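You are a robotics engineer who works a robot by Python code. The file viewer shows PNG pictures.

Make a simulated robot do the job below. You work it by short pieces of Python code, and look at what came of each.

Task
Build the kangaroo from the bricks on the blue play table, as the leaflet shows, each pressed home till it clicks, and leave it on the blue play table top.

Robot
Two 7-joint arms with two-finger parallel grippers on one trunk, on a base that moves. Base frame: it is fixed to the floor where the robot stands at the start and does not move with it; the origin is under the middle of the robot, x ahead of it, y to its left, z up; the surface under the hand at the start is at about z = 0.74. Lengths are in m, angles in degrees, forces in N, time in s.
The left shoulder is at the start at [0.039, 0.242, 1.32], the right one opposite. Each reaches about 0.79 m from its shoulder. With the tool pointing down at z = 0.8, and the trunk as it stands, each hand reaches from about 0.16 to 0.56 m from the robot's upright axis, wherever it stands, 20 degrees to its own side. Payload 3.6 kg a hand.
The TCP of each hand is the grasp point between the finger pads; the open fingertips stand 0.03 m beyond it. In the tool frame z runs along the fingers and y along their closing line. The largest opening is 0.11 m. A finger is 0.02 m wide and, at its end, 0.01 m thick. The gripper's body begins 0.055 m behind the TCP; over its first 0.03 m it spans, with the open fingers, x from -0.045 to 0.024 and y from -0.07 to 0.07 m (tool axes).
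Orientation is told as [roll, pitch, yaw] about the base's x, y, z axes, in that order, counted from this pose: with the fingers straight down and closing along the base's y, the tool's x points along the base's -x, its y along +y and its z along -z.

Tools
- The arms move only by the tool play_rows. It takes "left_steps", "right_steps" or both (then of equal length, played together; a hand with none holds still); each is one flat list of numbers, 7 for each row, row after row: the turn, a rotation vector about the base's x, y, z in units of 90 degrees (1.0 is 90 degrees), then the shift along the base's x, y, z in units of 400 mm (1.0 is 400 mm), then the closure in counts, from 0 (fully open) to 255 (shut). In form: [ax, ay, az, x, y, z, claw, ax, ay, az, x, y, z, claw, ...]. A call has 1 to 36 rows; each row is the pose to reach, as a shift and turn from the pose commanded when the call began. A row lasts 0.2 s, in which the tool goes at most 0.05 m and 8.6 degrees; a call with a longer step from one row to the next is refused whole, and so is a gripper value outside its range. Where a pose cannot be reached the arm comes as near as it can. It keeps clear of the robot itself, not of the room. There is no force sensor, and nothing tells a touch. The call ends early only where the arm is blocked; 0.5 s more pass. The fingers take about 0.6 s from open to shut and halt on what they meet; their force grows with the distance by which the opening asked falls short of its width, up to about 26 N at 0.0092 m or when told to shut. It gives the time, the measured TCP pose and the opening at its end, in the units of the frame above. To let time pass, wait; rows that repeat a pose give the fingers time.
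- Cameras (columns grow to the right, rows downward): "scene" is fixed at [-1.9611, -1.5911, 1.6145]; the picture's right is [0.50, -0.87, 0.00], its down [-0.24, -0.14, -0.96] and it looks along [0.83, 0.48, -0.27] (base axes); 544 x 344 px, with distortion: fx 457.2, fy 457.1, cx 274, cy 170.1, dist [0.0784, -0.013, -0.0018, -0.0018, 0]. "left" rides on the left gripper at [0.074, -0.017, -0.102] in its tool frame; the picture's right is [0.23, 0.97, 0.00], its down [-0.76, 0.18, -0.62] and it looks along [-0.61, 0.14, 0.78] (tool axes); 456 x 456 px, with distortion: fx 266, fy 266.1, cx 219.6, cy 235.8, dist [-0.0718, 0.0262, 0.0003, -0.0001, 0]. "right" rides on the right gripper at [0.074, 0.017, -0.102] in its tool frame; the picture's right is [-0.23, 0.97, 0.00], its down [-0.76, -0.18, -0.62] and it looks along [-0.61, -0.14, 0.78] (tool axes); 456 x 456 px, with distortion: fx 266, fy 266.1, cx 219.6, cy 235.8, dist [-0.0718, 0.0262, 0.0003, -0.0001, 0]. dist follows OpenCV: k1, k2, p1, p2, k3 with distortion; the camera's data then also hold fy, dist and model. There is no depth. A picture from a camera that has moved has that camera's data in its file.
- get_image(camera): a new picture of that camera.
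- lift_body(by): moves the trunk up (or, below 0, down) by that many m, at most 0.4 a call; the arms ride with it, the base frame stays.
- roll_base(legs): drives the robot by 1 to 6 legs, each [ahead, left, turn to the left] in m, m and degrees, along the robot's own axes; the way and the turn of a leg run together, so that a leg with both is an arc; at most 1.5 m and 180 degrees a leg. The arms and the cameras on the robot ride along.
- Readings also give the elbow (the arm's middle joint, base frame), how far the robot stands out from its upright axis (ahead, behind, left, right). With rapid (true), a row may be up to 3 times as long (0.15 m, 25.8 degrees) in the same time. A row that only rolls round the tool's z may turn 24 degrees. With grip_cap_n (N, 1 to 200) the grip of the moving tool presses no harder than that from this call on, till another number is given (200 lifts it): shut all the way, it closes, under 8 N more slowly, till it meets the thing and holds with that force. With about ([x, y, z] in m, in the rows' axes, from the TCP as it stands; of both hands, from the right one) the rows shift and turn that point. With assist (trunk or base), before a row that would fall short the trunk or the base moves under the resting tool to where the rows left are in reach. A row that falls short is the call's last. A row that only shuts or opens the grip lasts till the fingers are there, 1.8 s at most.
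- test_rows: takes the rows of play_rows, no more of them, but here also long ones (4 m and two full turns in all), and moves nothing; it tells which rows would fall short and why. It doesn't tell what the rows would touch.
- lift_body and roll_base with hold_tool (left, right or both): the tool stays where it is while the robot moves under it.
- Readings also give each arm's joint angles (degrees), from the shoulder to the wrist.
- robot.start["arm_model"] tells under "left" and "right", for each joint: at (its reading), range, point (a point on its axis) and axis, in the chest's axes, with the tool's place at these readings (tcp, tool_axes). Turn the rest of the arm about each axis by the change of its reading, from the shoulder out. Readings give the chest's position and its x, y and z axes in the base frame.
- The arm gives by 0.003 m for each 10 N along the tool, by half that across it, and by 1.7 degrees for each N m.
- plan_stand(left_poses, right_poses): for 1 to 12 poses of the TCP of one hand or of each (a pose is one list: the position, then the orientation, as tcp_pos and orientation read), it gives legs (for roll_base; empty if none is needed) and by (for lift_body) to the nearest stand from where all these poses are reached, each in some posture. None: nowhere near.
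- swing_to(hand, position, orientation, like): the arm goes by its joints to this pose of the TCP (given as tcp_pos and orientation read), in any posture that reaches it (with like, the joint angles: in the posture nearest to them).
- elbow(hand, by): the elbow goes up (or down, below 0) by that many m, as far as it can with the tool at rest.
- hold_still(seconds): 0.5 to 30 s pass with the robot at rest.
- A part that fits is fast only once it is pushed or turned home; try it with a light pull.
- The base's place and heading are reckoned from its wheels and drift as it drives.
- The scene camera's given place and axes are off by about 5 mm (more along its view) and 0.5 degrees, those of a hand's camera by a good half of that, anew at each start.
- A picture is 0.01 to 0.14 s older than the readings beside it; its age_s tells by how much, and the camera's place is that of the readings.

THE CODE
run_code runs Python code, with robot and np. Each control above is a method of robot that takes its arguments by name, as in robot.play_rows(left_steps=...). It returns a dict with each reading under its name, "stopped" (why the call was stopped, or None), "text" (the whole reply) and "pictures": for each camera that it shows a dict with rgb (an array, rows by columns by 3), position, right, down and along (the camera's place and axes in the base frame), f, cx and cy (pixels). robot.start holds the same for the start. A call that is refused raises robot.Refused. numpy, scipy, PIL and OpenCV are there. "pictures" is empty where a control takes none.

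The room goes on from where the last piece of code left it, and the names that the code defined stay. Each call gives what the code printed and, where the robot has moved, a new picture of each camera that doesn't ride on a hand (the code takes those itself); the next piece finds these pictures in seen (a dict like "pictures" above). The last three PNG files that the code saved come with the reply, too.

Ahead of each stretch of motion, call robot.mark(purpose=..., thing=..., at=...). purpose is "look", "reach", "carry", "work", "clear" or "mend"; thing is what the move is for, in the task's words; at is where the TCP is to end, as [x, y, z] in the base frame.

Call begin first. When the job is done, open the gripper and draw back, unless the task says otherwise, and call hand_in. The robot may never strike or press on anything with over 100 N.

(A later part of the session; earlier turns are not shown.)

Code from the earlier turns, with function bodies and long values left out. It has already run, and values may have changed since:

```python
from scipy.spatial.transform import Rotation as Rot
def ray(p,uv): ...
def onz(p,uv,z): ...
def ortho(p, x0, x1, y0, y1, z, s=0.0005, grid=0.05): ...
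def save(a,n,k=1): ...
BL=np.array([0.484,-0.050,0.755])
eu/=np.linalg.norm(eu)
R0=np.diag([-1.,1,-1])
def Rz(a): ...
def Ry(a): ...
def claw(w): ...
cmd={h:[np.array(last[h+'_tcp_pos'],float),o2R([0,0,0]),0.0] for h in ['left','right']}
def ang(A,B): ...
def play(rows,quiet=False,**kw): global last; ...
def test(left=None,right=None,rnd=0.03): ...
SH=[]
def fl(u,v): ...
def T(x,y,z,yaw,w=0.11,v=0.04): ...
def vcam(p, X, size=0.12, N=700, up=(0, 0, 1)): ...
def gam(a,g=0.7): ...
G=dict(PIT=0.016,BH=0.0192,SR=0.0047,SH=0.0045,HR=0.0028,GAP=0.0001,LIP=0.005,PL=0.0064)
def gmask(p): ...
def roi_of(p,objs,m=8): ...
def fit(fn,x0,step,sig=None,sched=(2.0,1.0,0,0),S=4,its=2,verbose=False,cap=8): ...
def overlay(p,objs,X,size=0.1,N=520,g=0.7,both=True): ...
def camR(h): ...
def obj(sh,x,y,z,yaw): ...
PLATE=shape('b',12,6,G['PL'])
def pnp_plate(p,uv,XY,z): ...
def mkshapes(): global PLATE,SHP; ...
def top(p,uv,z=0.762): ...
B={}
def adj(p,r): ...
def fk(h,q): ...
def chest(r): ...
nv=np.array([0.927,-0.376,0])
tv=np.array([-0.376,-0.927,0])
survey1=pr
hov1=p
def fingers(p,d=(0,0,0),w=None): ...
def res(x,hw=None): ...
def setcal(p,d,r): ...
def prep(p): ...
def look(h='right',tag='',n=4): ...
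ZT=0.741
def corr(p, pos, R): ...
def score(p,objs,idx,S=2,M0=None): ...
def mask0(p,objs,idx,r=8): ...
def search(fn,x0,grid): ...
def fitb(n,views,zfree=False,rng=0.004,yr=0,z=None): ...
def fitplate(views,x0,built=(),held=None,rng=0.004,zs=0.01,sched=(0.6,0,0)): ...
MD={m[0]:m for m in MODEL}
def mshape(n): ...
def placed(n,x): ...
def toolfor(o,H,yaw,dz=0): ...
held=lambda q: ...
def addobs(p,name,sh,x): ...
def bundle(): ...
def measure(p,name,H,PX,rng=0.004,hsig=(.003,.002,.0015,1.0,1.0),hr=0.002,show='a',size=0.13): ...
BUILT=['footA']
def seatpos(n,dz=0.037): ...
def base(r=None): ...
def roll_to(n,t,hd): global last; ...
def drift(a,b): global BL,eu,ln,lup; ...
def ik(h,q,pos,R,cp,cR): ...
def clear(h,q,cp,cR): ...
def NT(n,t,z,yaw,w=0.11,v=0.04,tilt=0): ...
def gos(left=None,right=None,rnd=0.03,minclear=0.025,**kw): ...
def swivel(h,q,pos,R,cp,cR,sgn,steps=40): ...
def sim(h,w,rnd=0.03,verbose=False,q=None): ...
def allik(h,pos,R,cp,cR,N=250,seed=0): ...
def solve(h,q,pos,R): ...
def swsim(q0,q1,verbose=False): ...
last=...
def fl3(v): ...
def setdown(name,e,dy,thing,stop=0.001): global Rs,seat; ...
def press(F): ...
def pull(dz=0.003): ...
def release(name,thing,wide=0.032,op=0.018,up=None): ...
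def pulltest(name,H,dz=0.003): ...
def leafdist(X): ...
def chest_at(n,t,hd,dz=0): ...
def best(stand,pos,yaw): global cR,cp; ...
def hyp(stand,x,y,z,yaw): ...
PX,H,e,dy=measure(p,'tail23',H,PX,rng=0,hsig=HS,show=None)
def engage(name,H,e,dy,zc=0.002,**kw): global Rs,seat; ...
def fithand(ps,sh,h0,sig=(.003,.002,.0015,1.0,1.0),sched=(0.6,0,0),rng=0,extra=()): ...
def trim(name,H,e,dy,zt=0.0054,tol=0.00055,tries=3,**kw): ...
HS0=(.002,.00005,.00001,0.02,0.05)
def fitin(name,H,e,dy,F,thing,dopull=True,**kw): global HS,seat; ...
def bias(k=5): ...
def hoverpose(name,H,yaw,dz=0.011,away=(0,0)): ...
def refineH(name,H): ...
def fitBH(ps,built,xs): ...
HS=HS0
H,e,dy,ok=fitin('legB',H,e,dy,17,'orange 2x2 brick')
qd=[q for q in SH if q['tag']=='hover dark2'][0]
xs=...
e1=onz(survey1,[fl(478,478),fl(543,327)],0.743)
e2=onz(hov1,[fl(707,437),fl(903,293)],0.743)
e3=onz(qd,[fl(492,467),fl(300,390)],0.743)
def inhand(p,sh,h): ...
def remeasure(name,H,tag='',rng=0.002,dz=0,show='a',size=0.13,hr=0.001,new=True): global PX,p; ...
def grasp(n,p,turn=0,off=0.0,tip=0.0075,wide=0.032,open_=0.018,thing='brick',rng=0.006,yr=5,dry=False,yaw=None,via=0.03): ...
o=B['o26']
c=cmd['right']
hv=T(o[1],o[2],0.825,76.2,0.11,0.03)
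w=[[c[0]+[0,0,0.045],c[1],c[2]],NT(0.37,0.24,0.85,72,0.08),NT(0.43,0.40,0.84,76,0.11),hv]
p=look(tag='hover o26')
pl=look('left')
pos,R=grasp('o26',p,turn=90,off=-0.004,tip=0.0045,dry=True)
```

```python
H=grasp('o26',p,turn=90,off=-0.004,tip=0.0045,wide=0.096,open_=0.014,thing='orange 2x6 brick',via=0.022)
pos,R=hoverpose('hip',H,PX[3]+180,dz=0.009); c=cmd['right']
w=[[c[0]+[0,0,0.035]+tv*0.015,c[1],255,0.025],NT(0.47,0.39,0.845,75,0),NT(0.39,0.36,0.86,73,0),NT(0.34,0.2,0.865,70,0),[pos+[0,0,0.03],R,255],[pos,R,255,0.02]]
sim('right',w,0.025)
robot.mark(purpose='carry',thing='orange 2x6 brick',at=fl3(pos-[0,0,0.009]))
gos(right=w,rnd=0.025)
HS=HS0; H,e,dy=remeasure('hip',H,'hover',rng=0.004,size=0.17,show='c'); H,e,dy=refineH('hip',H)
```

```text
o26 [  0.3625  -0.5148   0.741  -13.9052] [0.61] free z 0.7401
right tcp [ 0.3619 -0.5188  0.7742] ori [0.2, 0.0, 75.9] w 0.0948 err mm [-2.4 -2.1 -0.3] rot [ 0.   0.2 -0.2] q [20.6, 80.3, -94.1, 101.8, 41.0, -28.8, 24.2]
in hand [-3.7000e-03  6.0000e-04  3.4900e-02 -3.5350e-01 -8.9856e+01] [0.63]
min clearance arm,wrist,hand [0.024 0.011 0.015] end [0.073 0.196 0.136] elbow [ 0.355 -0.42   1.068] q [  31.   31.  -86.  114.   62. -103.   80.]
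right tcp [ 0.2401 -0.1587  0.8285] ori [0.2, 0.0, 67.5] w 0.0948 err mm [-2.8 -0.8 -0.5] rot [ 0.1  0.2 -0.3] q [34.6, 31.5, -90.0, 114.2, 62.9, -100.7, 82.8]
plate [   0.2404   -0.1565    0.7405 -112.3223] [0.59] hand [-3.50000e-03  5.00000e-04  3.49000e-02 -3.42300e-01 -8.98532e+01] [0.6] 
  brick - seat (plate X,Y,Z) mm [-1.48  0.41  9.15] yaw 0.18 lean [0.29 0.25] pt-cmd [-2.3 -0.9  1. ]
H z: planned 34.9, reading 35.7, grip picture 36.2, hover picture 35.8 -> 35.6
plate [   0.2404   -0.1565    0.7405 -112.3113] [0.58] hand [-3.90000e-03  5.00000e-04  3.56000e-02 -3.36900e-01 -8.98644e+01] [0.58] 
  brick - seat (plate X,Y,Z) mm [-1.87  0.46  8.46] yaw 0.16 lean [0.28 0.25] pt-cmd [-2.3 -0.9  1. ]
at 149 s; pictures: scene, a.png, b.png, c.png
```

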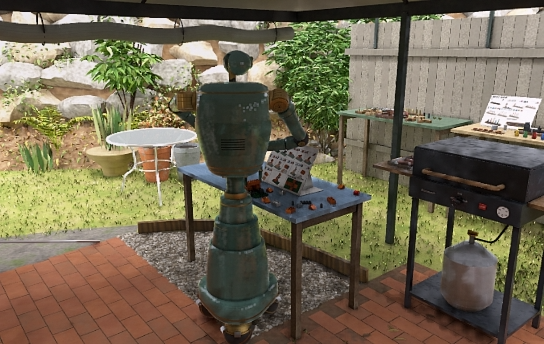

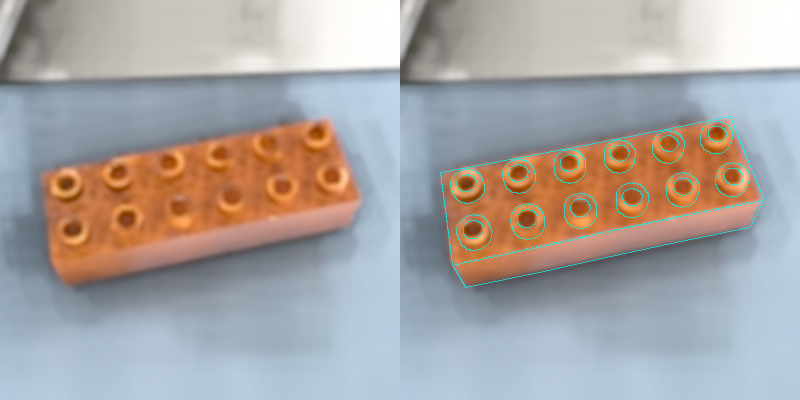

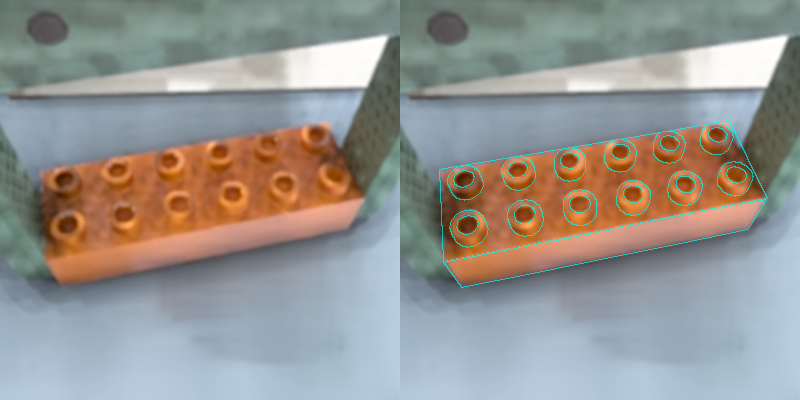

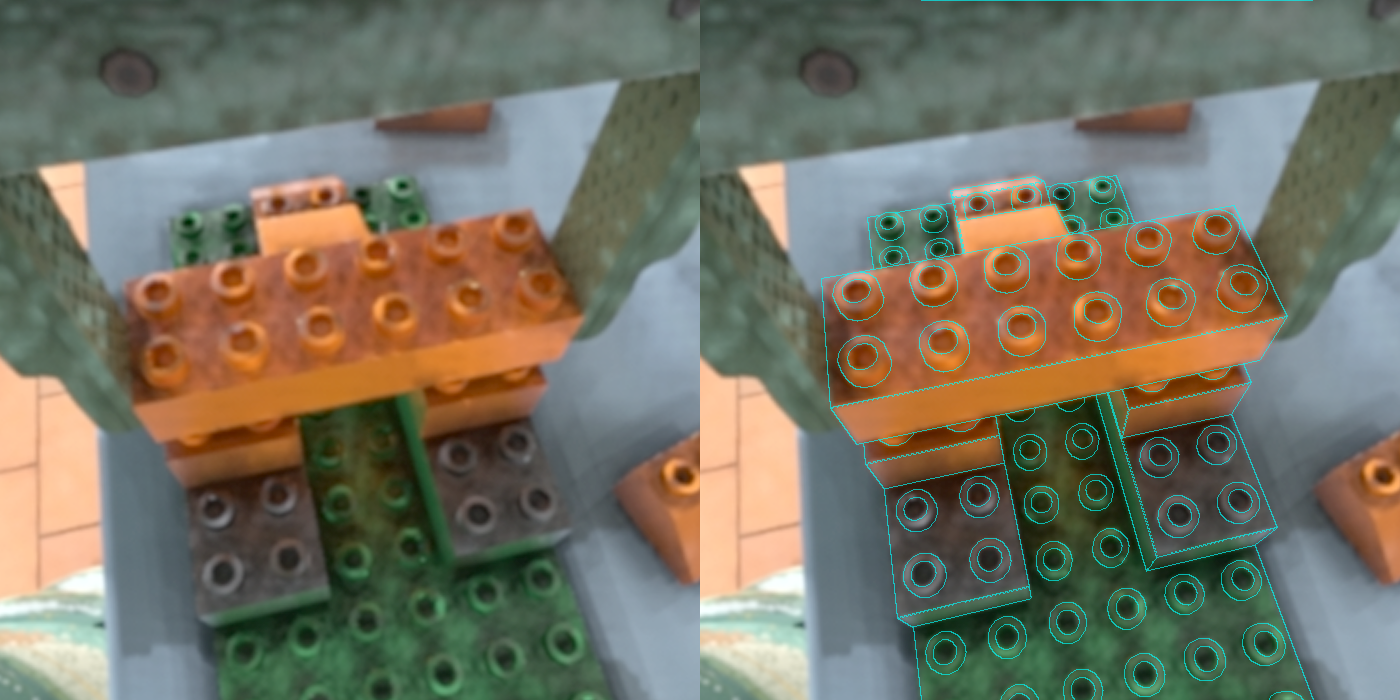

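```python
H,e,dy,ok=fitin('hip',H,e,dy,30,'orange 2x6 brick',size=0.17)
pl=look('left','hip'); save(gam(vcam(pl,placed('hip',PX)[2],0.16)['rgb']),'a')
```

```text
plate [   0.2394   -0.1572    0.7413 -112.3094] [0.58] hand [-3.8000e-03  5.0000e-04  3.5600e-02 -3.3010e-01 -8.9879e+01] [0.57] 
  brick - seat (plate X,Y,Z) mm [0.46 0.21 5.16] yaw 0.12 lean [0.19 0.32] pt-cmd [-3.3 -2.2  1.5]
right tcp [ 0.2398 -0.1609  0.824 ] ori [0.2, 0.0, 67.6] w 0.0948 err mm [-2.2 -2.1  1.1] rot [ 0.1  0.2 -0.1] q [34.1, 31.5, -90.1, 113.4, 61.9, -99.7, 82.1]
plate [   0.2417   -0.1569    0.7401 -112.2448] [0.58] hand [-3.90000e-03  5.00000e-04  3.56000e-02 -3.34500e-01 -8.98631e+01] [0.57] 
  brick - seat (plate X,Y,Z) mm [-0.19  0.15  3.24] yaw 0.07 lean [0.22 0.32] pt-cmd [-0.8 -1.7  1.4]
right tcp [ 0.239  -0.1611  0.8193] ori [0.1, 0.0, 67.6] w 0.0948 err mm [-3.  -2.3  7.4] rot [ 0.   0.1 -0.1] q [33.7, 31.3, -90.2, 112.6, 61.0, -98.9, 81.5]
plate [   0.2393   -0.1575    0.7415 -112.2531] [0.6] hand [-3.90000e-03  5.00000e-04  3.57000e-02 -3.41500e-01 -8.98928e+01] [0.62] 
  brick - seat (plate X,Y,Z) mm [-0.17 -0.07 -0.55] yaw 0.02 lean [0.58 0.27] pt-cmd [-3.6 -2.5 10.1]
travel 3.79
right tcp [ 0.2385 -0.1614  0.8231] ori [0.2, 0.1, 67.6] w 0.0948 err mm [-3.5 -2.6 -0.1] rot [-0.   0.2 -0.1] q [33.9, 31.5, -90.1, 113.4, 61.8, -99.7, 82.1]
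plate [   0.2404   -0.1573    0.7445 -112.3738] [0.6] hand [-4.00000e-03  5.00000e-04  3.57000e-02 -3.39200e-01 -8.98628e+01] [0.62] 
  brick - seat (plate X,Y,Z) mm [-0.39 -0.03 -0.7 ] yaw 0.04 lean [0.24 0.3 ] pt-cmd [-2.3 -2.   1.7]
FAST
at 152 s; pictures: scene, b.png, c.png, a.png
```

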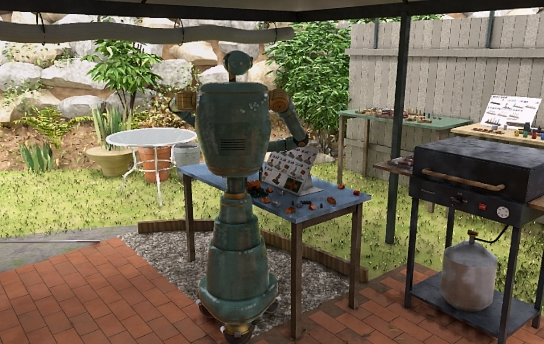

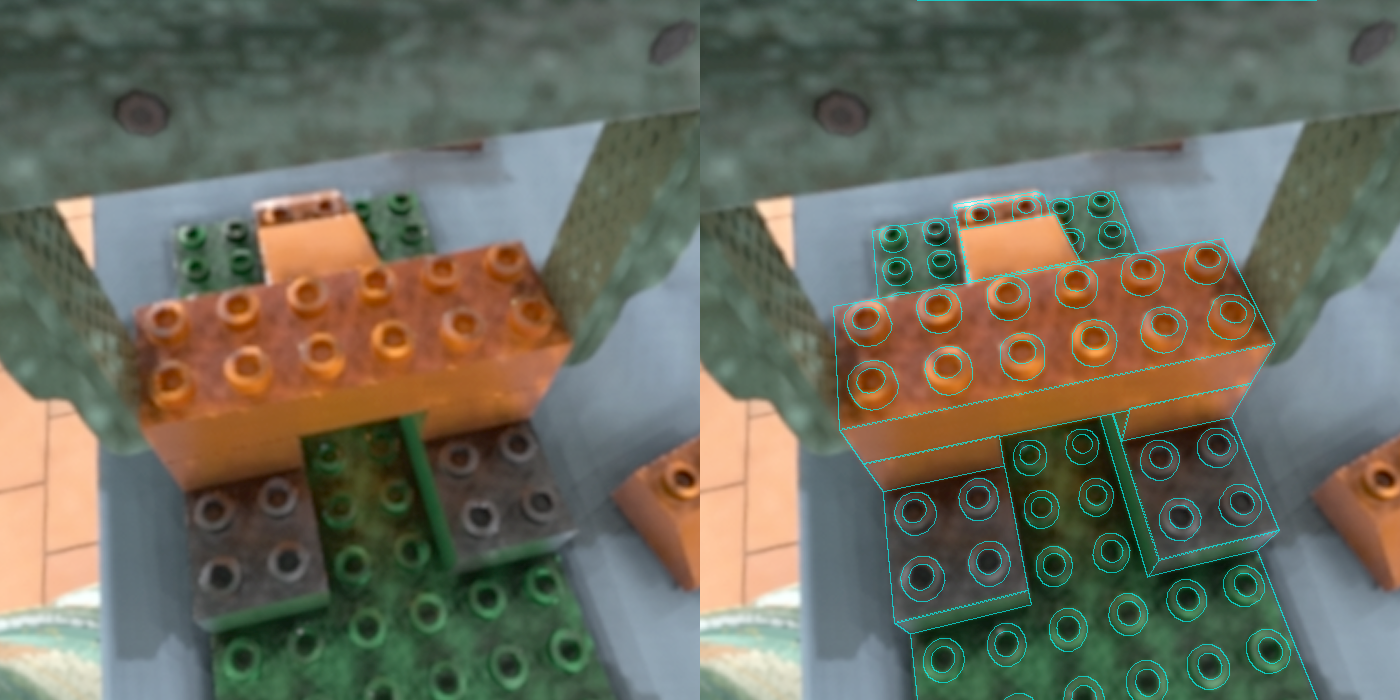

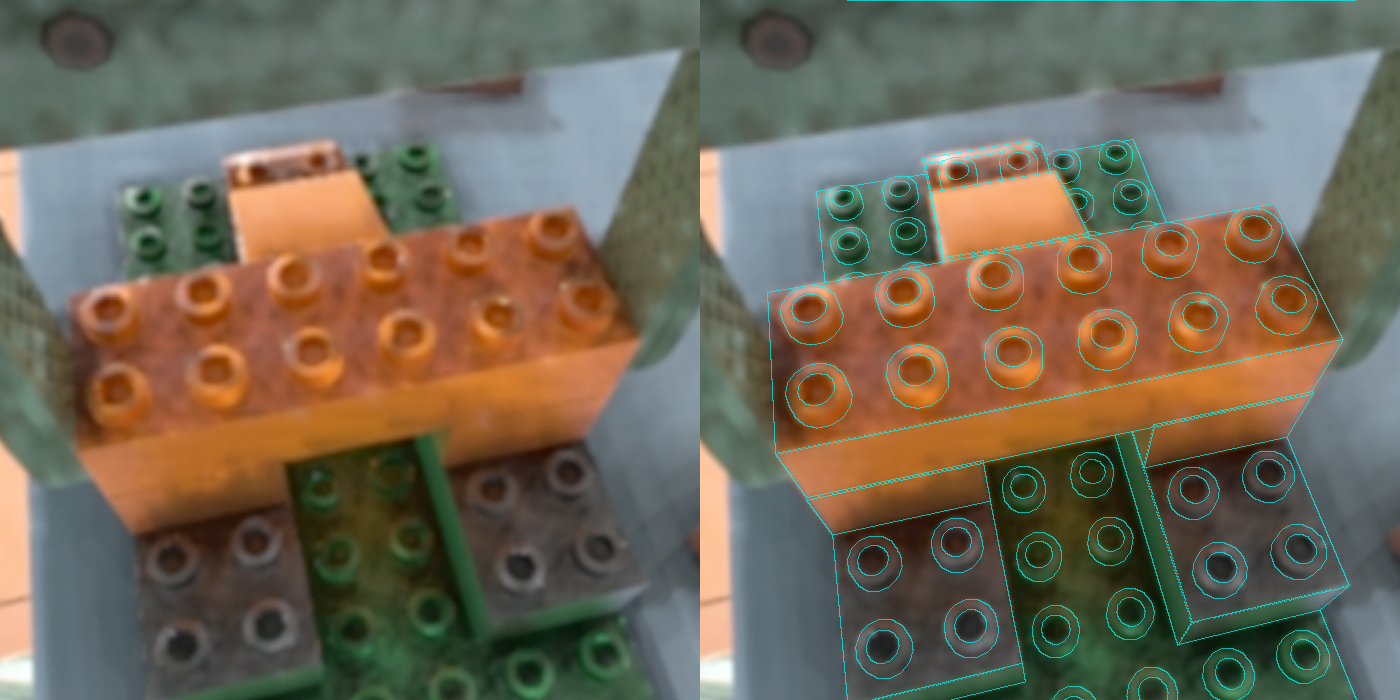

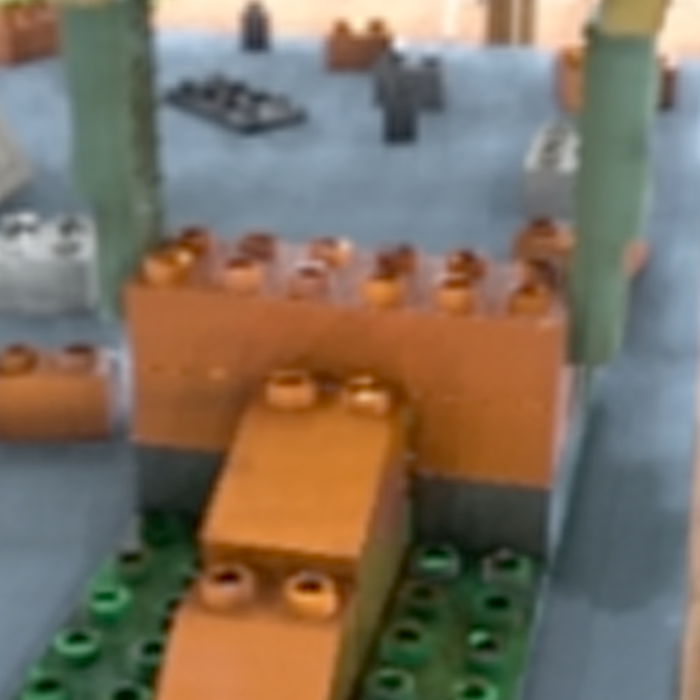

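```python
release('hip','orange 2x6 brick',wide=0.096,op=0.014)
G['BH']=0.0193; mkshapes()
def fitplate6(p,x0,built,held=None,only=None):
    # plate pose with two small tilts, so that the top layers count in their own right
    def objs(x):
        o=[obj(PLATE,*x[:4])]+[placed(m,x[:4]) for m in built]
        M=Rot.from_rotvec(np.radians([x[4],x[5],0])).as_matrix(); c=np.array(x[:3])+[0,0,ztop]
        return [(s,M@R,M@(t-c)+c) for s,R,t in o]
    ztop=max([placed(m,x0)[2][2]-x0[2]+0.019 for m in built]+[0.006])
    idx=list(range(len(built)+1)) if only is None else [built.index(m)+1 for m in only]
    f=lambda x:[(p,objs(x)+([held(p)] if held else []),idx)]
    x,s,rr=fit(f,np.r_[x0,0,0],[.0002,.0002,.0003,.15,.15,.15],sig=[1,1,.01,10,.15,.15],sched=(0.4,0),its=3,cap=4)
    return x,s,rr
cp,cR=chest(last); o=B['o24']; o[1:]=[0.316,-0.6341,ZT,42.0]; c=cmd['right']
hv=T(o[1],o[2],0.84,o[4],0.06); hv[0]=hv[0]-bias()
w=[[c[0]+[0,0,0.04],c[1],c[2]],NT(0.35,0.2,0.86,62,0.09),NT(0.42,0.41,0.85,50,0.07),hv]
sim('right',w+[T(o[1],o[2],0.775,o[4],0.06)],0.035); test(right=w+[T(o[1],o[2],0.775,o[4],0.06)],rnd=0.035)
```

```text
min clearance arm,wrist,hand [0.062 0.11  0.055] end [0.138 0.133 0.108] elbow [ 0.338 -0.635  1.254] q [  11.   84. -101.   92.  -20.  -10.  107.]
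17 rows: every row is in reach
at 153 s; pictures: scene
```

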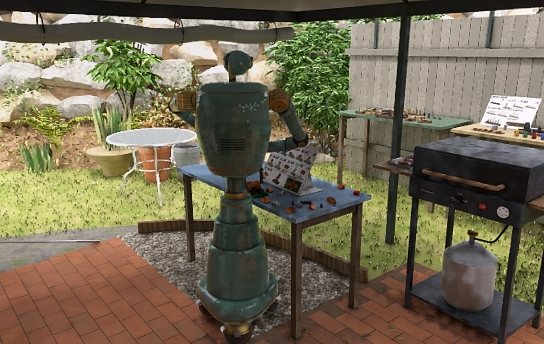

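```python
robot.mark(purpose='reach',thing='orange 2x4 brick',at=fl3([o[1],o[2],0.778]))
gos(right=w,rnd=0.035)
p=look(tag='hover o24')
H=grasp('o24',p,tip=0.007,thing='orange 2x4 brick')
pos,R=hoverpose('body24',H,PX[3]+180,dz=0.009); c=cmd['right']
w=[[c[0]+[0,0,0.06],c[1],255],NT(0.42,0.40,0.855,52,0),NT(0.36,0.2,0.875,64,0),[pos+[0,0,0.028],R,255],[pos,R,255,0.02]]
sim('right',w,0.03)
robot.mark(purpose='carry',thing='orange 2x4 brick',at=fl3(pos-[0,0,0.009]))
gos(right=w,rnd=0.03)
HS=HS0; H,e,dy=remeasure('body24',H,'hover',rng=0.004,size=0.15,show='c'); H,e,dy=refineH('body24',H)
hd=lambda q:inhand(q,SHP['24'],H)
for only in(None,['hip','legA','legB','tailsl']):
    x,s,rr=fitplate6(p,PX,BUILT,hd,only); print(x.round(4),(Rz(-PX[3])@(x[:3]-PX[:3])*1e3).round(2),rr)
```

```text
right tcp [ 0.318  -0.6371  0.8403] ori [0.3, 0.1, 41.7] w 0.06 err mm [-0.3 -5.   0.3] rot [ 0.2  0.3 -0.3] q [9.2, 96.2, -98.2, 105.0, -11.3, -10.2, 96.8]
o24 [ 0.316  -0.6339  0.741  42.0491] [0.53] free z 0.7411
right tcp [ 0.3152 -0.6317  0.7779] ori [0.3, 0.1, 41.8] w 0.0305 err mm [-1.4 -0.9  0.9] rot [ 0.2  0.3 -0.2] q [8.1, 84.4, -98.2, 93.0, -18.8, -10.1, 105.9]
in hand [ 2.000e-04  4.000e-04  3.740e-02 -3.445e-01  7.550e-02] [0.63]
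min clearance arm,wrist,hand [0.062 0.108 0.051] end [0.071 0.209 0.147] elbow [ 0.363 -0.417  1.074] q [  33.   31.  -86.  117.   66. -107.   84.]
right tcp [ 0.2403 -0.1583  0.8516] ori [0.4, 0.0, 67.1] w 0.0305 err mm [-1.8 -2.9  0.4] rot [ 0.2  0.4 -0.6] q [36.5, 32.1, -89.8, 118.2, 66.6, -104.6, 86.6]
plate [   0.2382   -0.1572    0.7402 -112.2003] [0.62] hand [ 2.000e-04  5.000e-04  3.740e-02 -3.482e-01  4.530e-02] [0.67] 
  brick - seat (plate X,Y,Z) mm [ 0.7   0.1  10.47] yaw -0.43 lean [0.33 0.39] pt-cmd [-3.3 -2.6  1.2]
H z: planned 37.4, reading 38.2, grip picture 38.1, hover picture 38.1 -> 37.9
plate [   0.2382   -0.1572    0.7402 -112.2031] [0.62] hand [-0.      0.0004  0.0379 -0.347   0.0538] [0.66] 
  brick - seat (plate X,Y,Z) mm [0.51 0.13 9.96] yaw -0.42 lean [0.33 0.39] pt-cmd [-3.3 -2.6  1.2]
[   0.2382   -0.157     0.7399 -112.2709   -0.2596   -0.1356] [-0.18 -0.12 -0.28] [0.62]
[ 2.382000e-01 -1.570000e-01  7.396000e-01 -1.124265e+02 -4.830000e-02
 -2.680000e-02] [-0.18 -0.11 -0.59] [0.66]
at 162 s; pictures: scene, a.png, b.png, c.png
```

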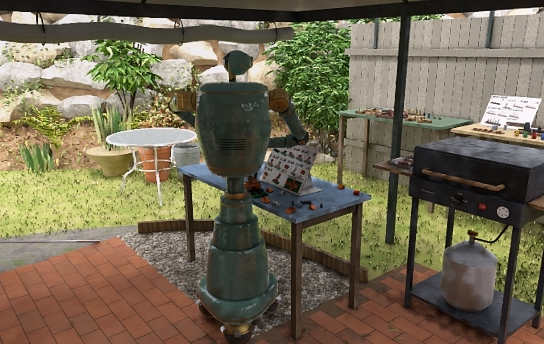

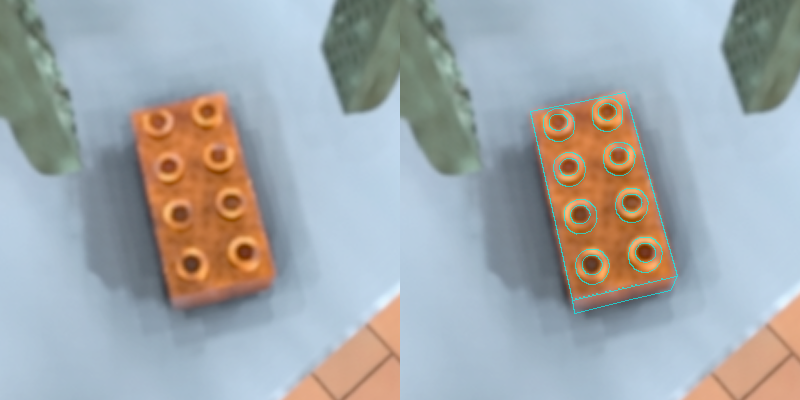

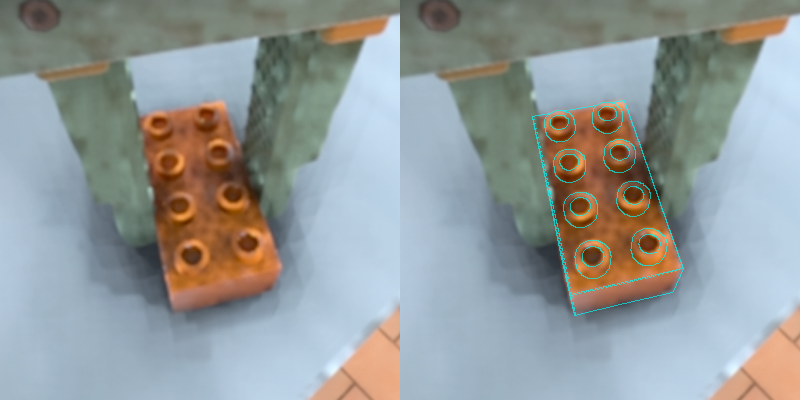

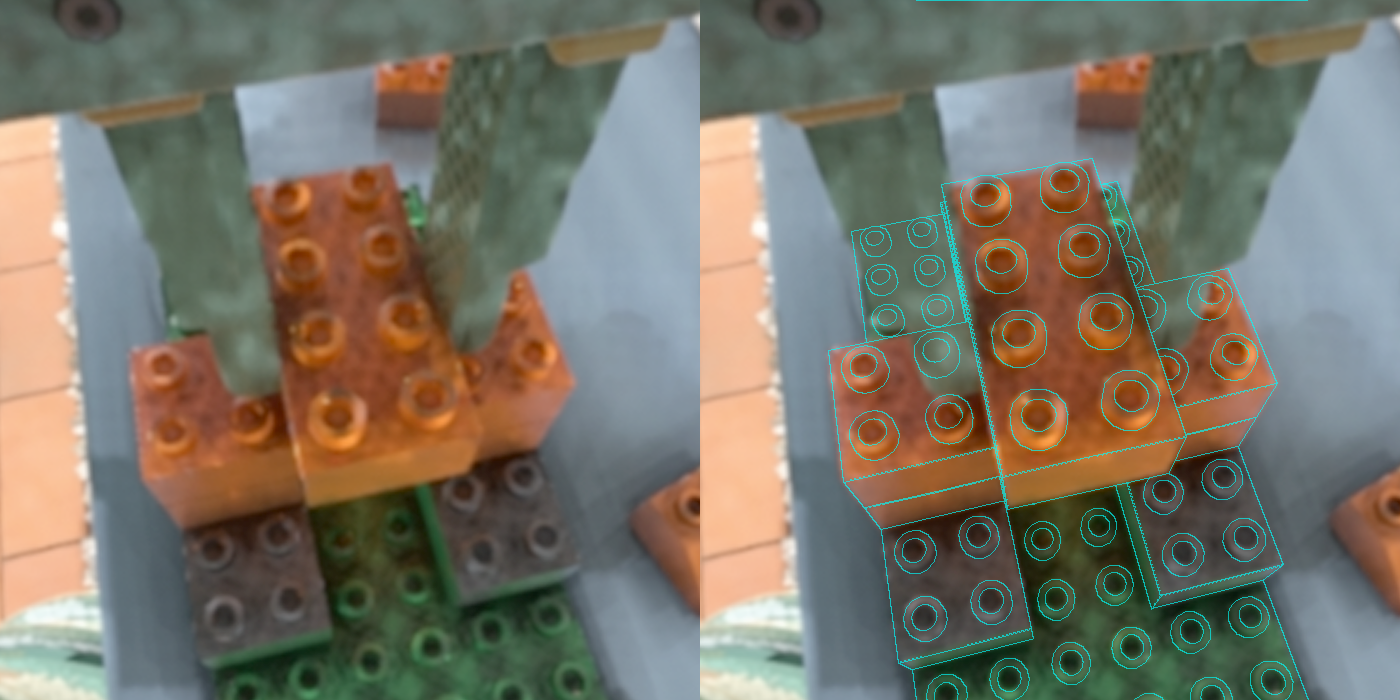

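```python
def measure(p,name,H,PX,rng=0.004,hsig=None,hr=0.002,show='a',size=0.13):
    sh=mshape(name)[0]; hd=lambda q:inhand(q,sh,H)
    x,s,rr=fitplate([p],PX,BUILT,hd,rng=rng,sched=(0.8,0.3))
    x6,s,rr=fitplate6(p,x,BUILT,hd); x=x6[:4]
    h,s2,r2=fithand([p],sh,H,sig=hsig,rng=hr,extra=[obj(PLATE,*x)]+[placed(m,x) for m in BUILT])
    o=inhand(p,sh,h); tg=placed(name,x); e=o[2]-tg[2]
    rv=Rot.from_matrix(o[1]@tg[1].T).as_euler('zyx',degrees=True); dy=(rv[0]+45)%90-45
    if MD[name][1]=='r': dy=0.
    print('plate',x.round(4),x6[4:].round(2),rr,'hand',h[[0,2]].round(4),r2,'| off',(Rz(-x[3])@e*1e3).round(2),'yaw %.2f (%.0f)'%(dy,rv[0]),'pt-cmd',((p['pt']-p['cmd'][0])*1e3).round(1))
    if show: save(overlay(p,[obj(PLATE,*x)]+[placed(m,x) for m in BUILT]+[o],tg[2]+[0,0,.008],size,600),show)
    return x,h,e,dy
H,e,dy=remeasure('body24',H,new=False,rng=0,show=None,hr=0)
H,e,dy,ok=fitin('body24',H,e,dy,18,'orange 2x4 brick',size=0.15)
```

```text
plate [   0.2382   -0.157     0.7399 -112.261 ] [-0.27 -0.13] [0.62] hand [-0.      0.0379] [0.66] | off [ 0.71  0.25 10.27] yaw -0.38 (180) pt-cmd [-3.3 -2.6  1.2]
plate [   0.2388   -0.156     0.74   -112.29  ] [-0.1 -0. ] [0.6] hand [-0.      0.0379] [0.65] | off [ 0.17 -0.51  4.81] yaw 0.12 (-180) pt-cmd [-3.2 -1.3  0.7]
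right tcp [ 0.2392 -0.1577  0.8442] ori [0.4, 0.1, 67.7] w 0.0305 err mm [-3.3 -2.7  0.5] rot [ 0.1  0.4 -0.4] q [36.1, 31.7, -90.0, 116.8, 65.6, -103.3, 85.0]
plate [   0.2397   -0.1554    0.7409 -112.3638] [-0.29 -0.04] [0.6] hand [-0.      0.0379] [0.65] | off [ 0.22 -0.1   3.61] yaw 0.11 (-180) pt-cmd [-2.4 -0.8  3. ]
right tcp [ 0.2402 -0.1571  0.8423] ori [0.3, 0.1, 67.8] w 0.0305 err mm [-2.3 -2.1  6. ] rot [ 0.   0.3 -0.3] q [35.9, 31.5, -90.0, 116.0, 65.0, -102.7, 84.4]
plate [   0.239    -0.1556    0.7412 -112.3233] [-0.19  0.04] [0.63] hand [-0.      0.0379] [0.63] | off [ 0.13 -0.11  0.25] yaw 0.15 (-180) pt-cmd [-3.  -1.   7.3]
travel 3.37
right tcp [ 0.2392 -0.1584  0.8445] ori [0.5, 0.1, 67.7] w 0.0305 err mm [-3.3 -3.4 -0.3] rot [ 0.1  0.5 -0.4] q [36.1, 31.7, -89.9, 116.7, 65.5, -103.2, 84.8]
plate [   0.2389   -0.1549    0.7432 -112.254 ] [-0.13  0.11] [0.62] hand [-0.      0.0379] [0.65] | off [ 0.18 -0.08  0.32] yaw 0.18 (-180) pt-cmd [-3.  -0.4  0.9]
FAST
at 165 s; pictures: scene, a.png, b.png, c.png
```

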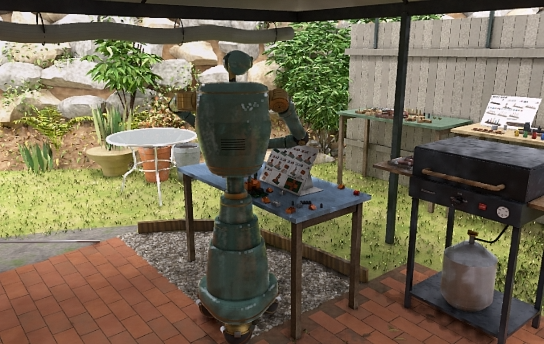

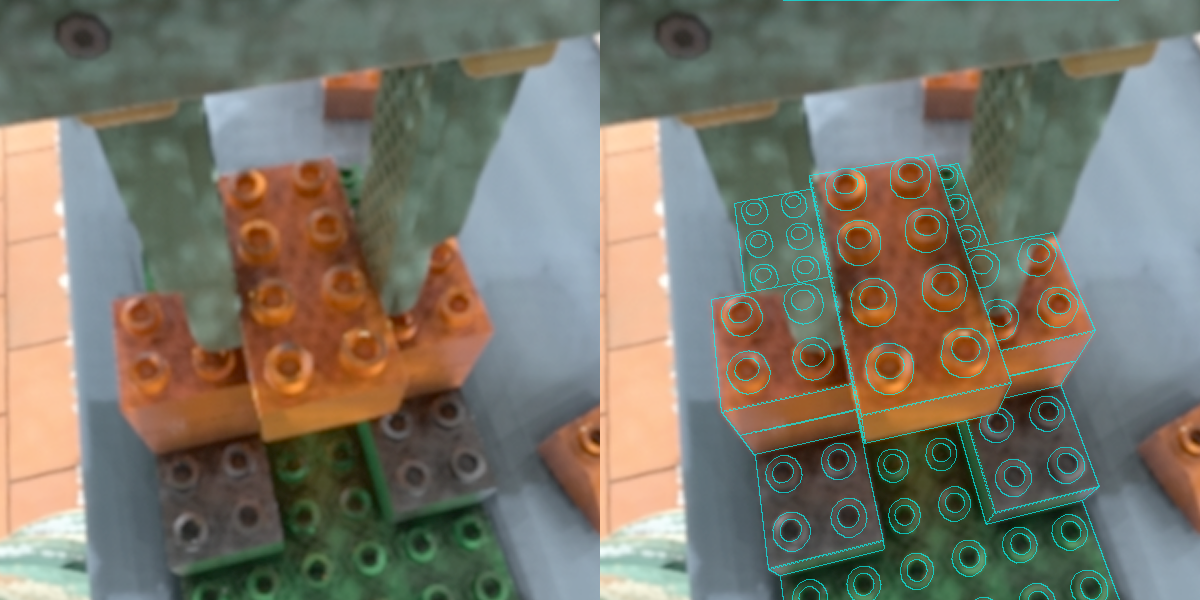

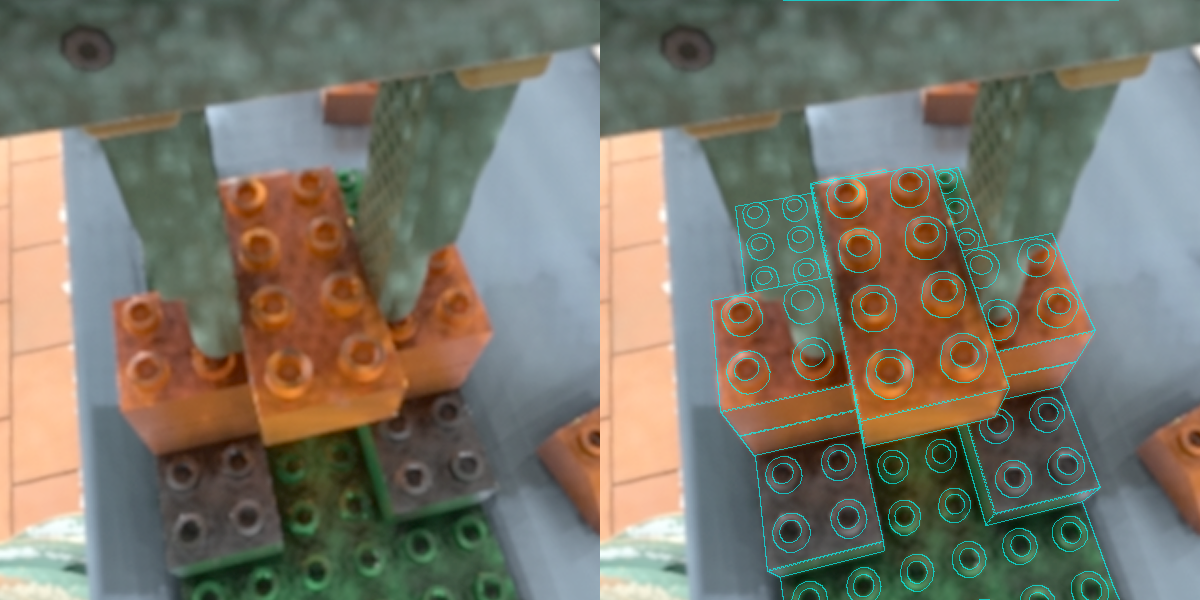

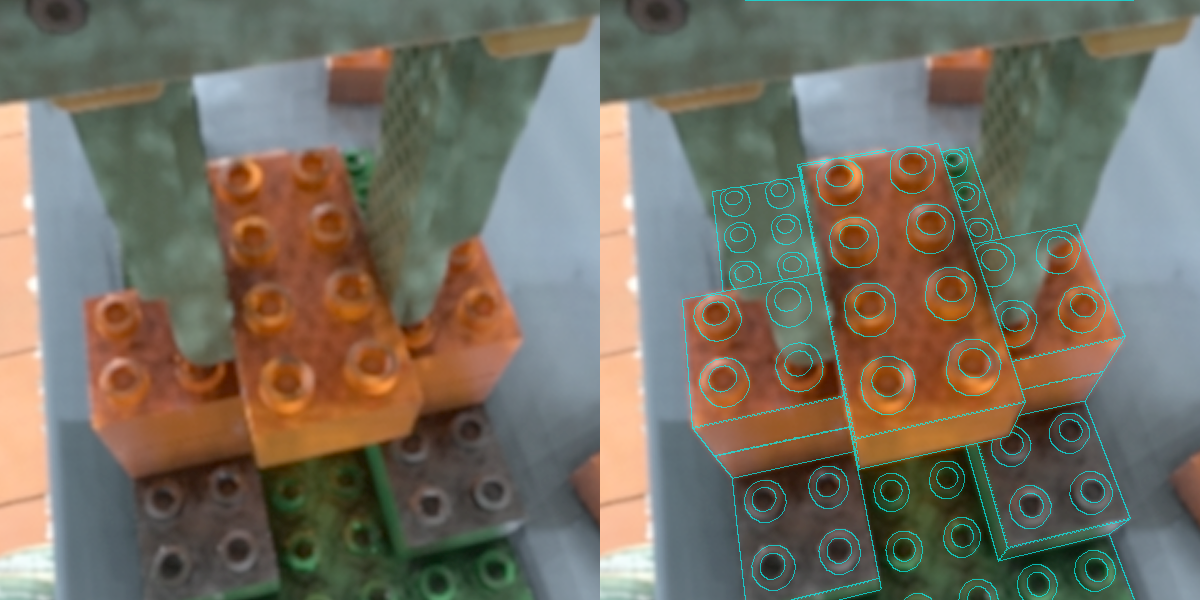

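```python
release('body24','orange 2x4 brick',op=0.014)
cp,cR=chest(last); o=B['s22c']; o[1:]=[0.5805,-0.5865,ZT,159]; c=cmd['right']
hv=T(o[1],o[2],0.84,o[4],0.06); hv[0]=hv[0]-bias()
w=[[c[0]+[0,0,0.035],c[1],c[2]],NT(0.36,0.2,0.865,85,0.05),NT(0.42,0.42,0.85,110,0.06),NT(0.62,0.43,0.85,138,0.06),hv]
sim('right',w+[T(o[1],o[2],0.775,o[4],0.06)],0.035); test(right=w+[T(o[1],o[2],0.775,o[4],0.06)],rnd=0.035)
```

```text
min clearance arm,wrist,hand [0.049 0.072 0.047] end [0.049 0.116 0.144] elbow [ 0.357 -0.562  1.147] q [  14.   59.  -39.   42.  101.  -60. -142.]
23 rows: every row is in reach
at 166 s; pictures: scene
```

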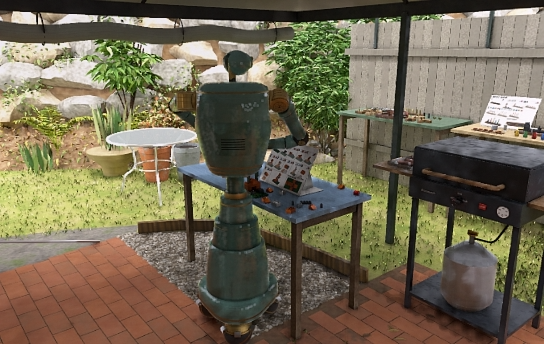

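```python
robot.mark(purpose='reach',thing='orange 2x2 slope',at=fl3([o[1],o[2],0.775]))
gos(right=w,rnd=0.035); print(clear('right',last['right_joint angles'],*chest(last)))
p=look(tag='hover s22c')
pos,R=grasp('s22c',p,tip=0.0045,off=-0.001,dry=True); sim('right',[[pos,R,0]])
```

```text
right tcp [ 0.5816 -0.5853  0.8393] ori [0.2, -0.1, 158.8] w 0.06 err mm [-1.9 -0.8 -0.7] rot [-0.2  0.2 -0.2] q [9.9, 74.3, -43.4, 63.3, 107.0, -59.4, -129.6]
(array([0.09552418, 0.11124424, 0.11421414]), array([ 0.35737485, -0.60782088,  1.21306946]))
s22c [  0.5816  -0.5883   0.741  159.0793] [0.58] free z 0.7378
min clearance arm,wrist,hand [0.05  0.112 0.12 ] end [0.05  0.12  0.148] elbow [ 0.362 -0.561  1.147] q [  17.   59.  -43.   42.  103.  -59. -142.]
at 171 s; pictures: scene, a.png
```

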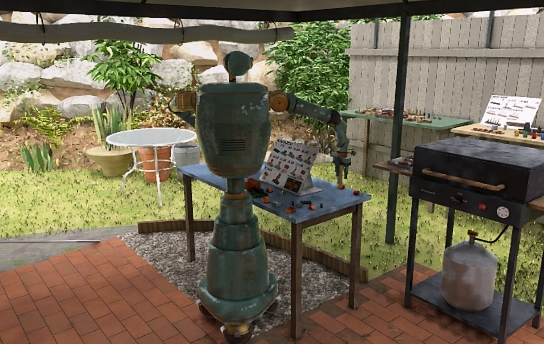

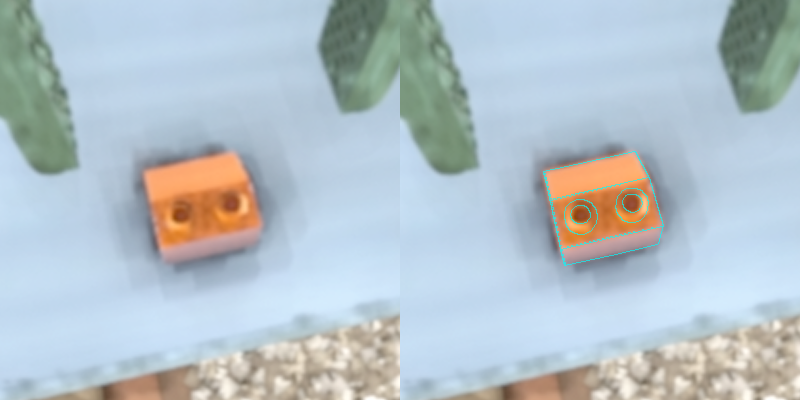

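```python
H=grasp('s22c',p,tip=0.0045,off=0.0,thing='orange 2x2 slope')
pos,R=hoverpose('thighA',H,PX[3]+270,dz=0.009,away=(0,-0.0035)); c=cmd['right']
w=[[c[0]+[0,0,0.065],c[1],255],NT(0.64,0.43,0.85,158,0),NT(0.40,0.42,0.85,158,0),NT(0.35,0.22,0.865,158,0),[pos+[0,0,0.04]+tv*0.03,R,255],[pos+[0,0,0.03],R,255],[pos,R,255,0.02]]
sim('right',w,0.025)
robot.mark(purpose='carry',thing='orange 2x2 slope',at=fl3(pos-[0,0,0.009]))
gos(right=w,rnd=0.025)
HS=HS0; H,e,dy=remeasure('thighA',H,'hover',rng=0.004,size=0.15,show='c'); H,e,dy=refineH('thighA',H)
```

```text
s22c [  0.5816  -0.5882   0.741  158.9142] [0.58] free z 0.7371
right tcp [ 0.5825 -0.5887  0.7747] ori [0.2, -0.2, 158.8] w 0.0309 err mm [-1.6 -2.7  0.2] rot [-0.1  0.3 -0.1] q [15.7, 60.1, -42.4, 43.0, 103.4, -59.2, -141.3]
in hand [ 6.000e-04  3.000e-04  3.490e-02 -3.501e-01  4.040e-02] [0.56]
min clearance arm,wrist,hand [0.059 0.08  0.052] end [0.082 0.24  0.188] elbow [ 0.356 -0.388  1.063] q [  35.   26.  -90.  116.   66. -110.    1.]
Traceback (most recent call last):
  File "code90", line 7, in <module>
    gos(right=w,rnd=0.025)
    ~~~^^^^^^^^^^^^^^^^^^^
  File "code36", line 8, in gos
    if 'every row is in reach' not in r['text']: raise RuntimeError('not moved: '+r['text'])
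                                                 ^^^^^^^^^^^^^^^^^^^^^^^^^^^^^^^^^^^^^^^^^^^
RuntimeError: not moved: right hand would fall short: row 21, 22 (row 21: the arm would meet the robot's body; short by 0.005 m and 0.0 degrees; another posture of the arm reaches the last pose; with assist the robot looks for a place from which the rows are in reach)
at 173 s; pictures: scene, a.png, b.png
```

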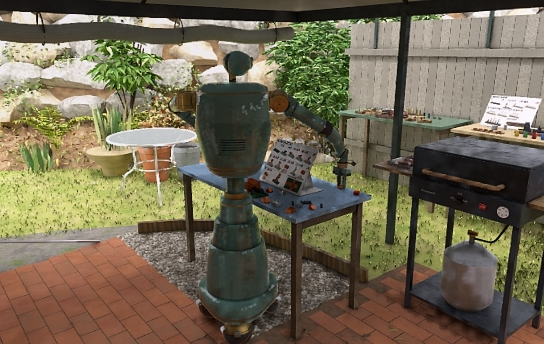

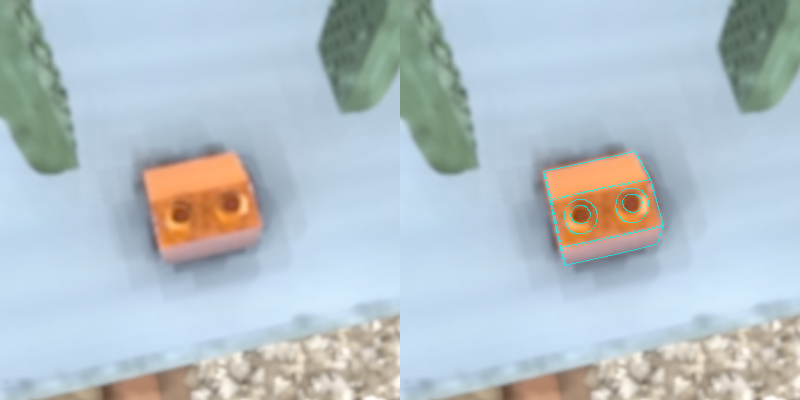

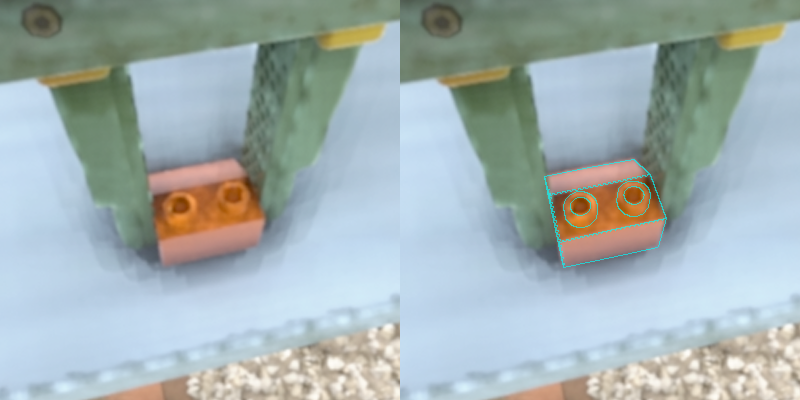

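```python
c=cmd['right']; gos(right=[[c[0]+[0,0,0.075]+tv*0.03,c[1],255,0.035]])
b0=base(); cp0,cR0=chest(last); q=last['right_joint angles']; ql=last['left_joint angles']; nt=np.r_[b0[:2],0]@np.c_[nv,tv]
tgt=(-0.02,0.05,-10); o_=tgt[0]*nv+tgt[1]*tv; d=(Rz(-b0[2])@np.array([o_[0]-b0[0],o_[1]-b0[1],0]))[:2]; th=np.radians(tgt[2]-b0[2])
Vm=lambda th:np.array([[np.sin(th),-(1-np.cos(th))],[1-np.cos(th),np.sin(th)]])/th
a=np.linalg.solve(Vm(th),d)
for s_ in np.linspace(0.001,1,8):
    xy=b0[:2]+Rz(b0[2])[:2,:2]@(Vm(th*s_)@a*s_); nt=np.r_[xy,0]@np.c_[nv,tv]
    cp,cR=chest_at(nt[0],nt[1],b0[2]+np.degrees(th)*s_); print(nt.round(3),clear('right',q,cp,cR)[0].round(3),((cR@fk('right',q)[0]+cp)@np.c_[nv,tv]).round(3),clear('left',ql,cp,cR)[0].round(3),((cR@fk('left',ql)[0]+cp)@np.c_[nv,tv]).round(3))
```

```text
right tcp [ 0.5711 -0.6152  0.8486] ori [0.2, -0.2, 158.8] w 0.0309 err mm [-1.7 -1.4 -0.9] rot [-0.1  0.3 -0.1] q [2.9, 77.6, -39.9, 63.2, 112.2, -57.0, -135.3]
[0.078 0.183] [0.115 0.123 0.114] [0.761 0.358] [0.386 0.315 0.237] [ 0.244 -0.163]
[0.058 0.169] [0.124 0.121 0.093] [0.719 0.416] [0.36  0.294 0.223] [ 0.26  -0.157]
[0.04  0.153] [0.148 0.142 0.105] [0.67 0.47] [0.333 0.272 0.21 ] [ 0.276 -0.15 ]
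[0.024 0.135] [0.184 0.178 0.139] [0.617 0.517] [0.305 0.25  0.199] [ 0.291 -0.14 ]
[0.009 0.116] [0.228 0.222 0.181] [0.558 0.559] [0.276 0.228 0.181] [ 0.305 -0.13 ]
[-0.003  0.095] [0.276 0.264 0.22 ] [0.495 0.595] [0.247 0.206 0.163] [ 0.317 -0.117]
[-0.013  0.073] [0.325 0.307 0.261] [0.429 0.623] [0.218 0.186 0.138] [ 0.328 -0.104]
[-0.02  0.05] [0.373 0.351 0.304] [0.36  0.644] [0.19  0.168 0.112] [ 0.338 -0.089]
at 175 s; pictures: scene
```

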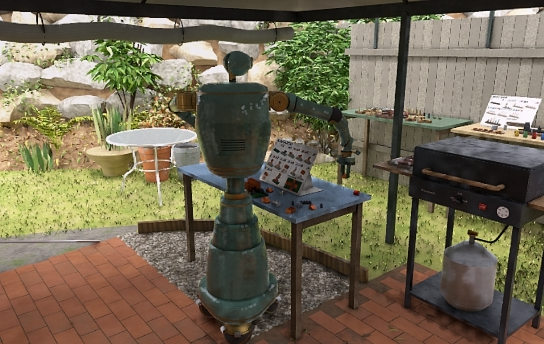

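```python
cp,cR=chest(last)
w=[NT(0.62,0.43,0.85,158,0),NT(0.40,0.42,0.85,158,0),NT(0.37,0.2,0.865,158,0),NT(0.33,0.09,0.888,158,0),[pos+[0,0,0.036],R,255],[pos,R,255,0.02]]
sim('right',w,0.02); test(right=w+[[pos-[0,0,0.015]+Rz(PX[3])@[0,0.0035,0],R,255]],rnd=0.02)
```

```text
min clearance arm,wrist,hand [0.066 0.082 0.048] end [0.081 0.24  0.188] elbow [ 0.366 -0.38   1.071] q [  38.   26.  -94.  116.   67. -107.    3.]
25 rows: every row is in reach
at 175 s; pictures: scene
```

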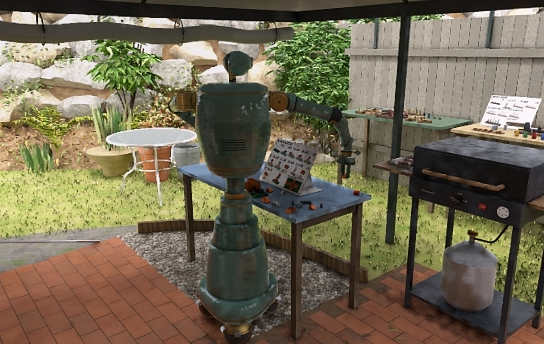

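```python
gos(right=w,rnd=0.018)
HS=HS0; H,e,dy=remeasure('thighA',H,'hover',rng=0.004,size=0.15,show='c'); H,e,dy=refineH('thighA',H)
```

```text
right tcp [ 0.2058 -0.1403  0.8471] ori [0.3, 0.1, 157.6] w 0.0309 err mm [-3.  -0.9 -1.3] rot [-0.3  0.  -0.1] q [36.0, 25.6, -92.6, 116.0, 66.5, -108.5, 2.5]
plate [   0.2394   -0.158     0.7401 -112.2832] [-0.02  0.03] [0.6] hand [0.0008 0.0349] [0.64] | off [-1.64 -5.    9.23] yaw 0.08 (0) pt-cmd [-3.5 -2.1  0.1]
H z: planned 34.9, reading 36.8, grip picture 35.2, hover picture 36.6 -> 35.8
plate [   0.2394   -0.158     0.7401 -112.285 ] [-0.02  0.04] [0.6] hand [0.0004 0.0358] [0.63] | off [-1.67 -5.45  8.37] yaw 0.09 (0) pt-cmd [-3.5 -2.1  0.1]
at 180 s; pictures: scene, c.png
```

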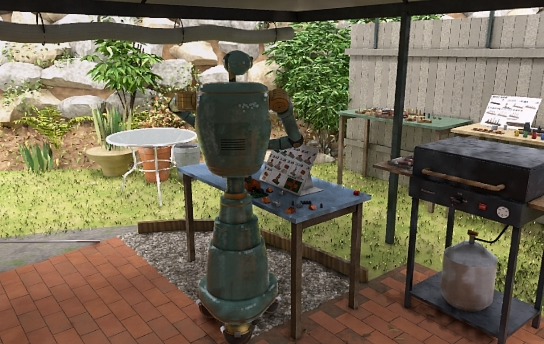

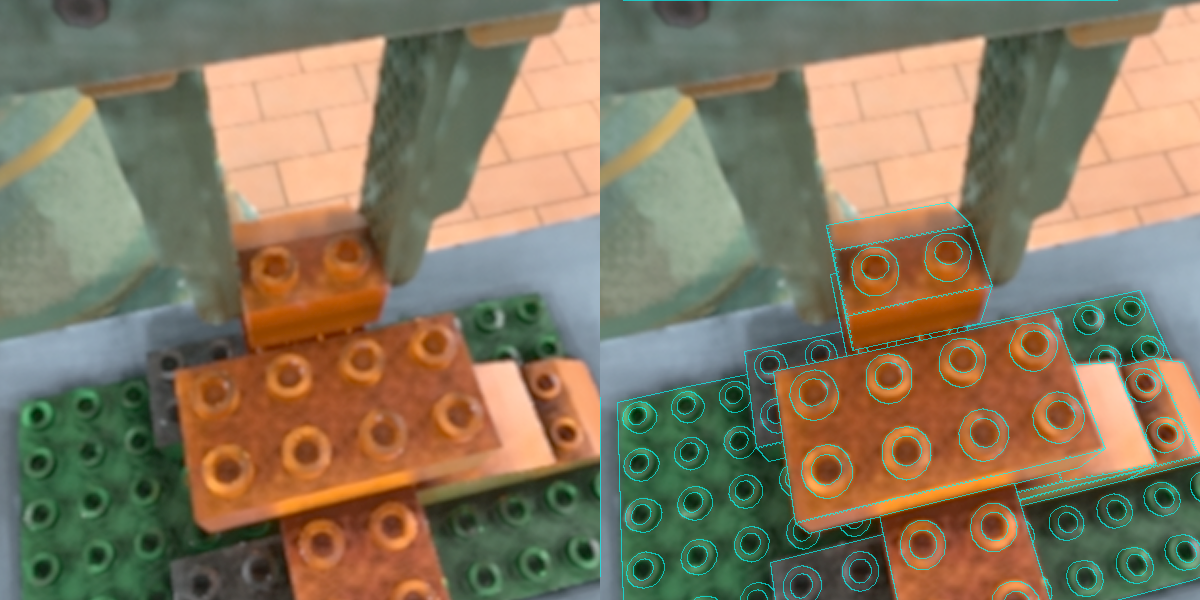

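```python
H,e,dy,ok=fitin('thighA',H,e,dy,17,'orange 2x2 slope',size=0.14)
```

```text
plate [   0.2398   -0.1568    0.7412 -112.2819] [-0.02  0.03] [0.6] hand [0.0005 0.0358] [0.62] | off [ 0.11 -0.48  5.73] yaw -0.42 (-0) pt-cmd [-3.5 -1.   1.5]
right tcp [ 0.2101 -0.1442  0.8418] ori [0.3, 0.0, 157.1] w 0.0309 err mm [-3.2 -1.3 -0.1] rot [-0.3  0.1 -0.5] q [35.6, 26.5, -92.6, 115.4, 65.2, -106.7, 1.3]
plate [   0.2393   -0.1573    0.7408 -112.3667] [0.05 0.01] [0.58] hand [0.0004 0.0358] [0.63] | off [ 0.18 -0.35  2.72] yaw -0.34 (-0) pt-cmd [-4.2 -1.7  1.6]
right tcp [ 0.2116 -0.1452  0.8386] ori [0.0, 0.1, 157.2] w 0.031 err mm [-1.7 -2.3  3.8] rot [-0.  -0.1 -0.4] q [35.3, 26.6, -92.7, 114.8, 64.2, -105.6, 0.4]
plate [   0.239    -0.1564    0.7404 -112.2641] [-0.14  0.03] [0.6] hand [0.0004 0.0357] [0.67] | off [-0.05 -0.58 -1.27] yaw -0.31 (-0) pt-cmd [-4.6 -0.5  4.4]
travel 3.99
right tcp [ 0.2107 -0.1449  0.8416] ori [0.3, 0.0, 157.0] w 0.0309 err mm [-2.6 -2.   0.1] rot [-0.3  0.1 -0.6] q [35.5, 26.6, -92.6, 115.2, 65.0, -106.3, 0.9]
plate [   0.2394   -0.1581    0.743  -112.497 ] [-0.27  0.03] [0.59] hand [0.0004 0.0357] [0.65] | off [-0.03 -0.56 -1.16] yaw -0.18 (-0) pt-cmd [-4.2 -2.1  0.4]
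FAST
at 183 s; pictures: scene, a.png, b.png, c.png
```

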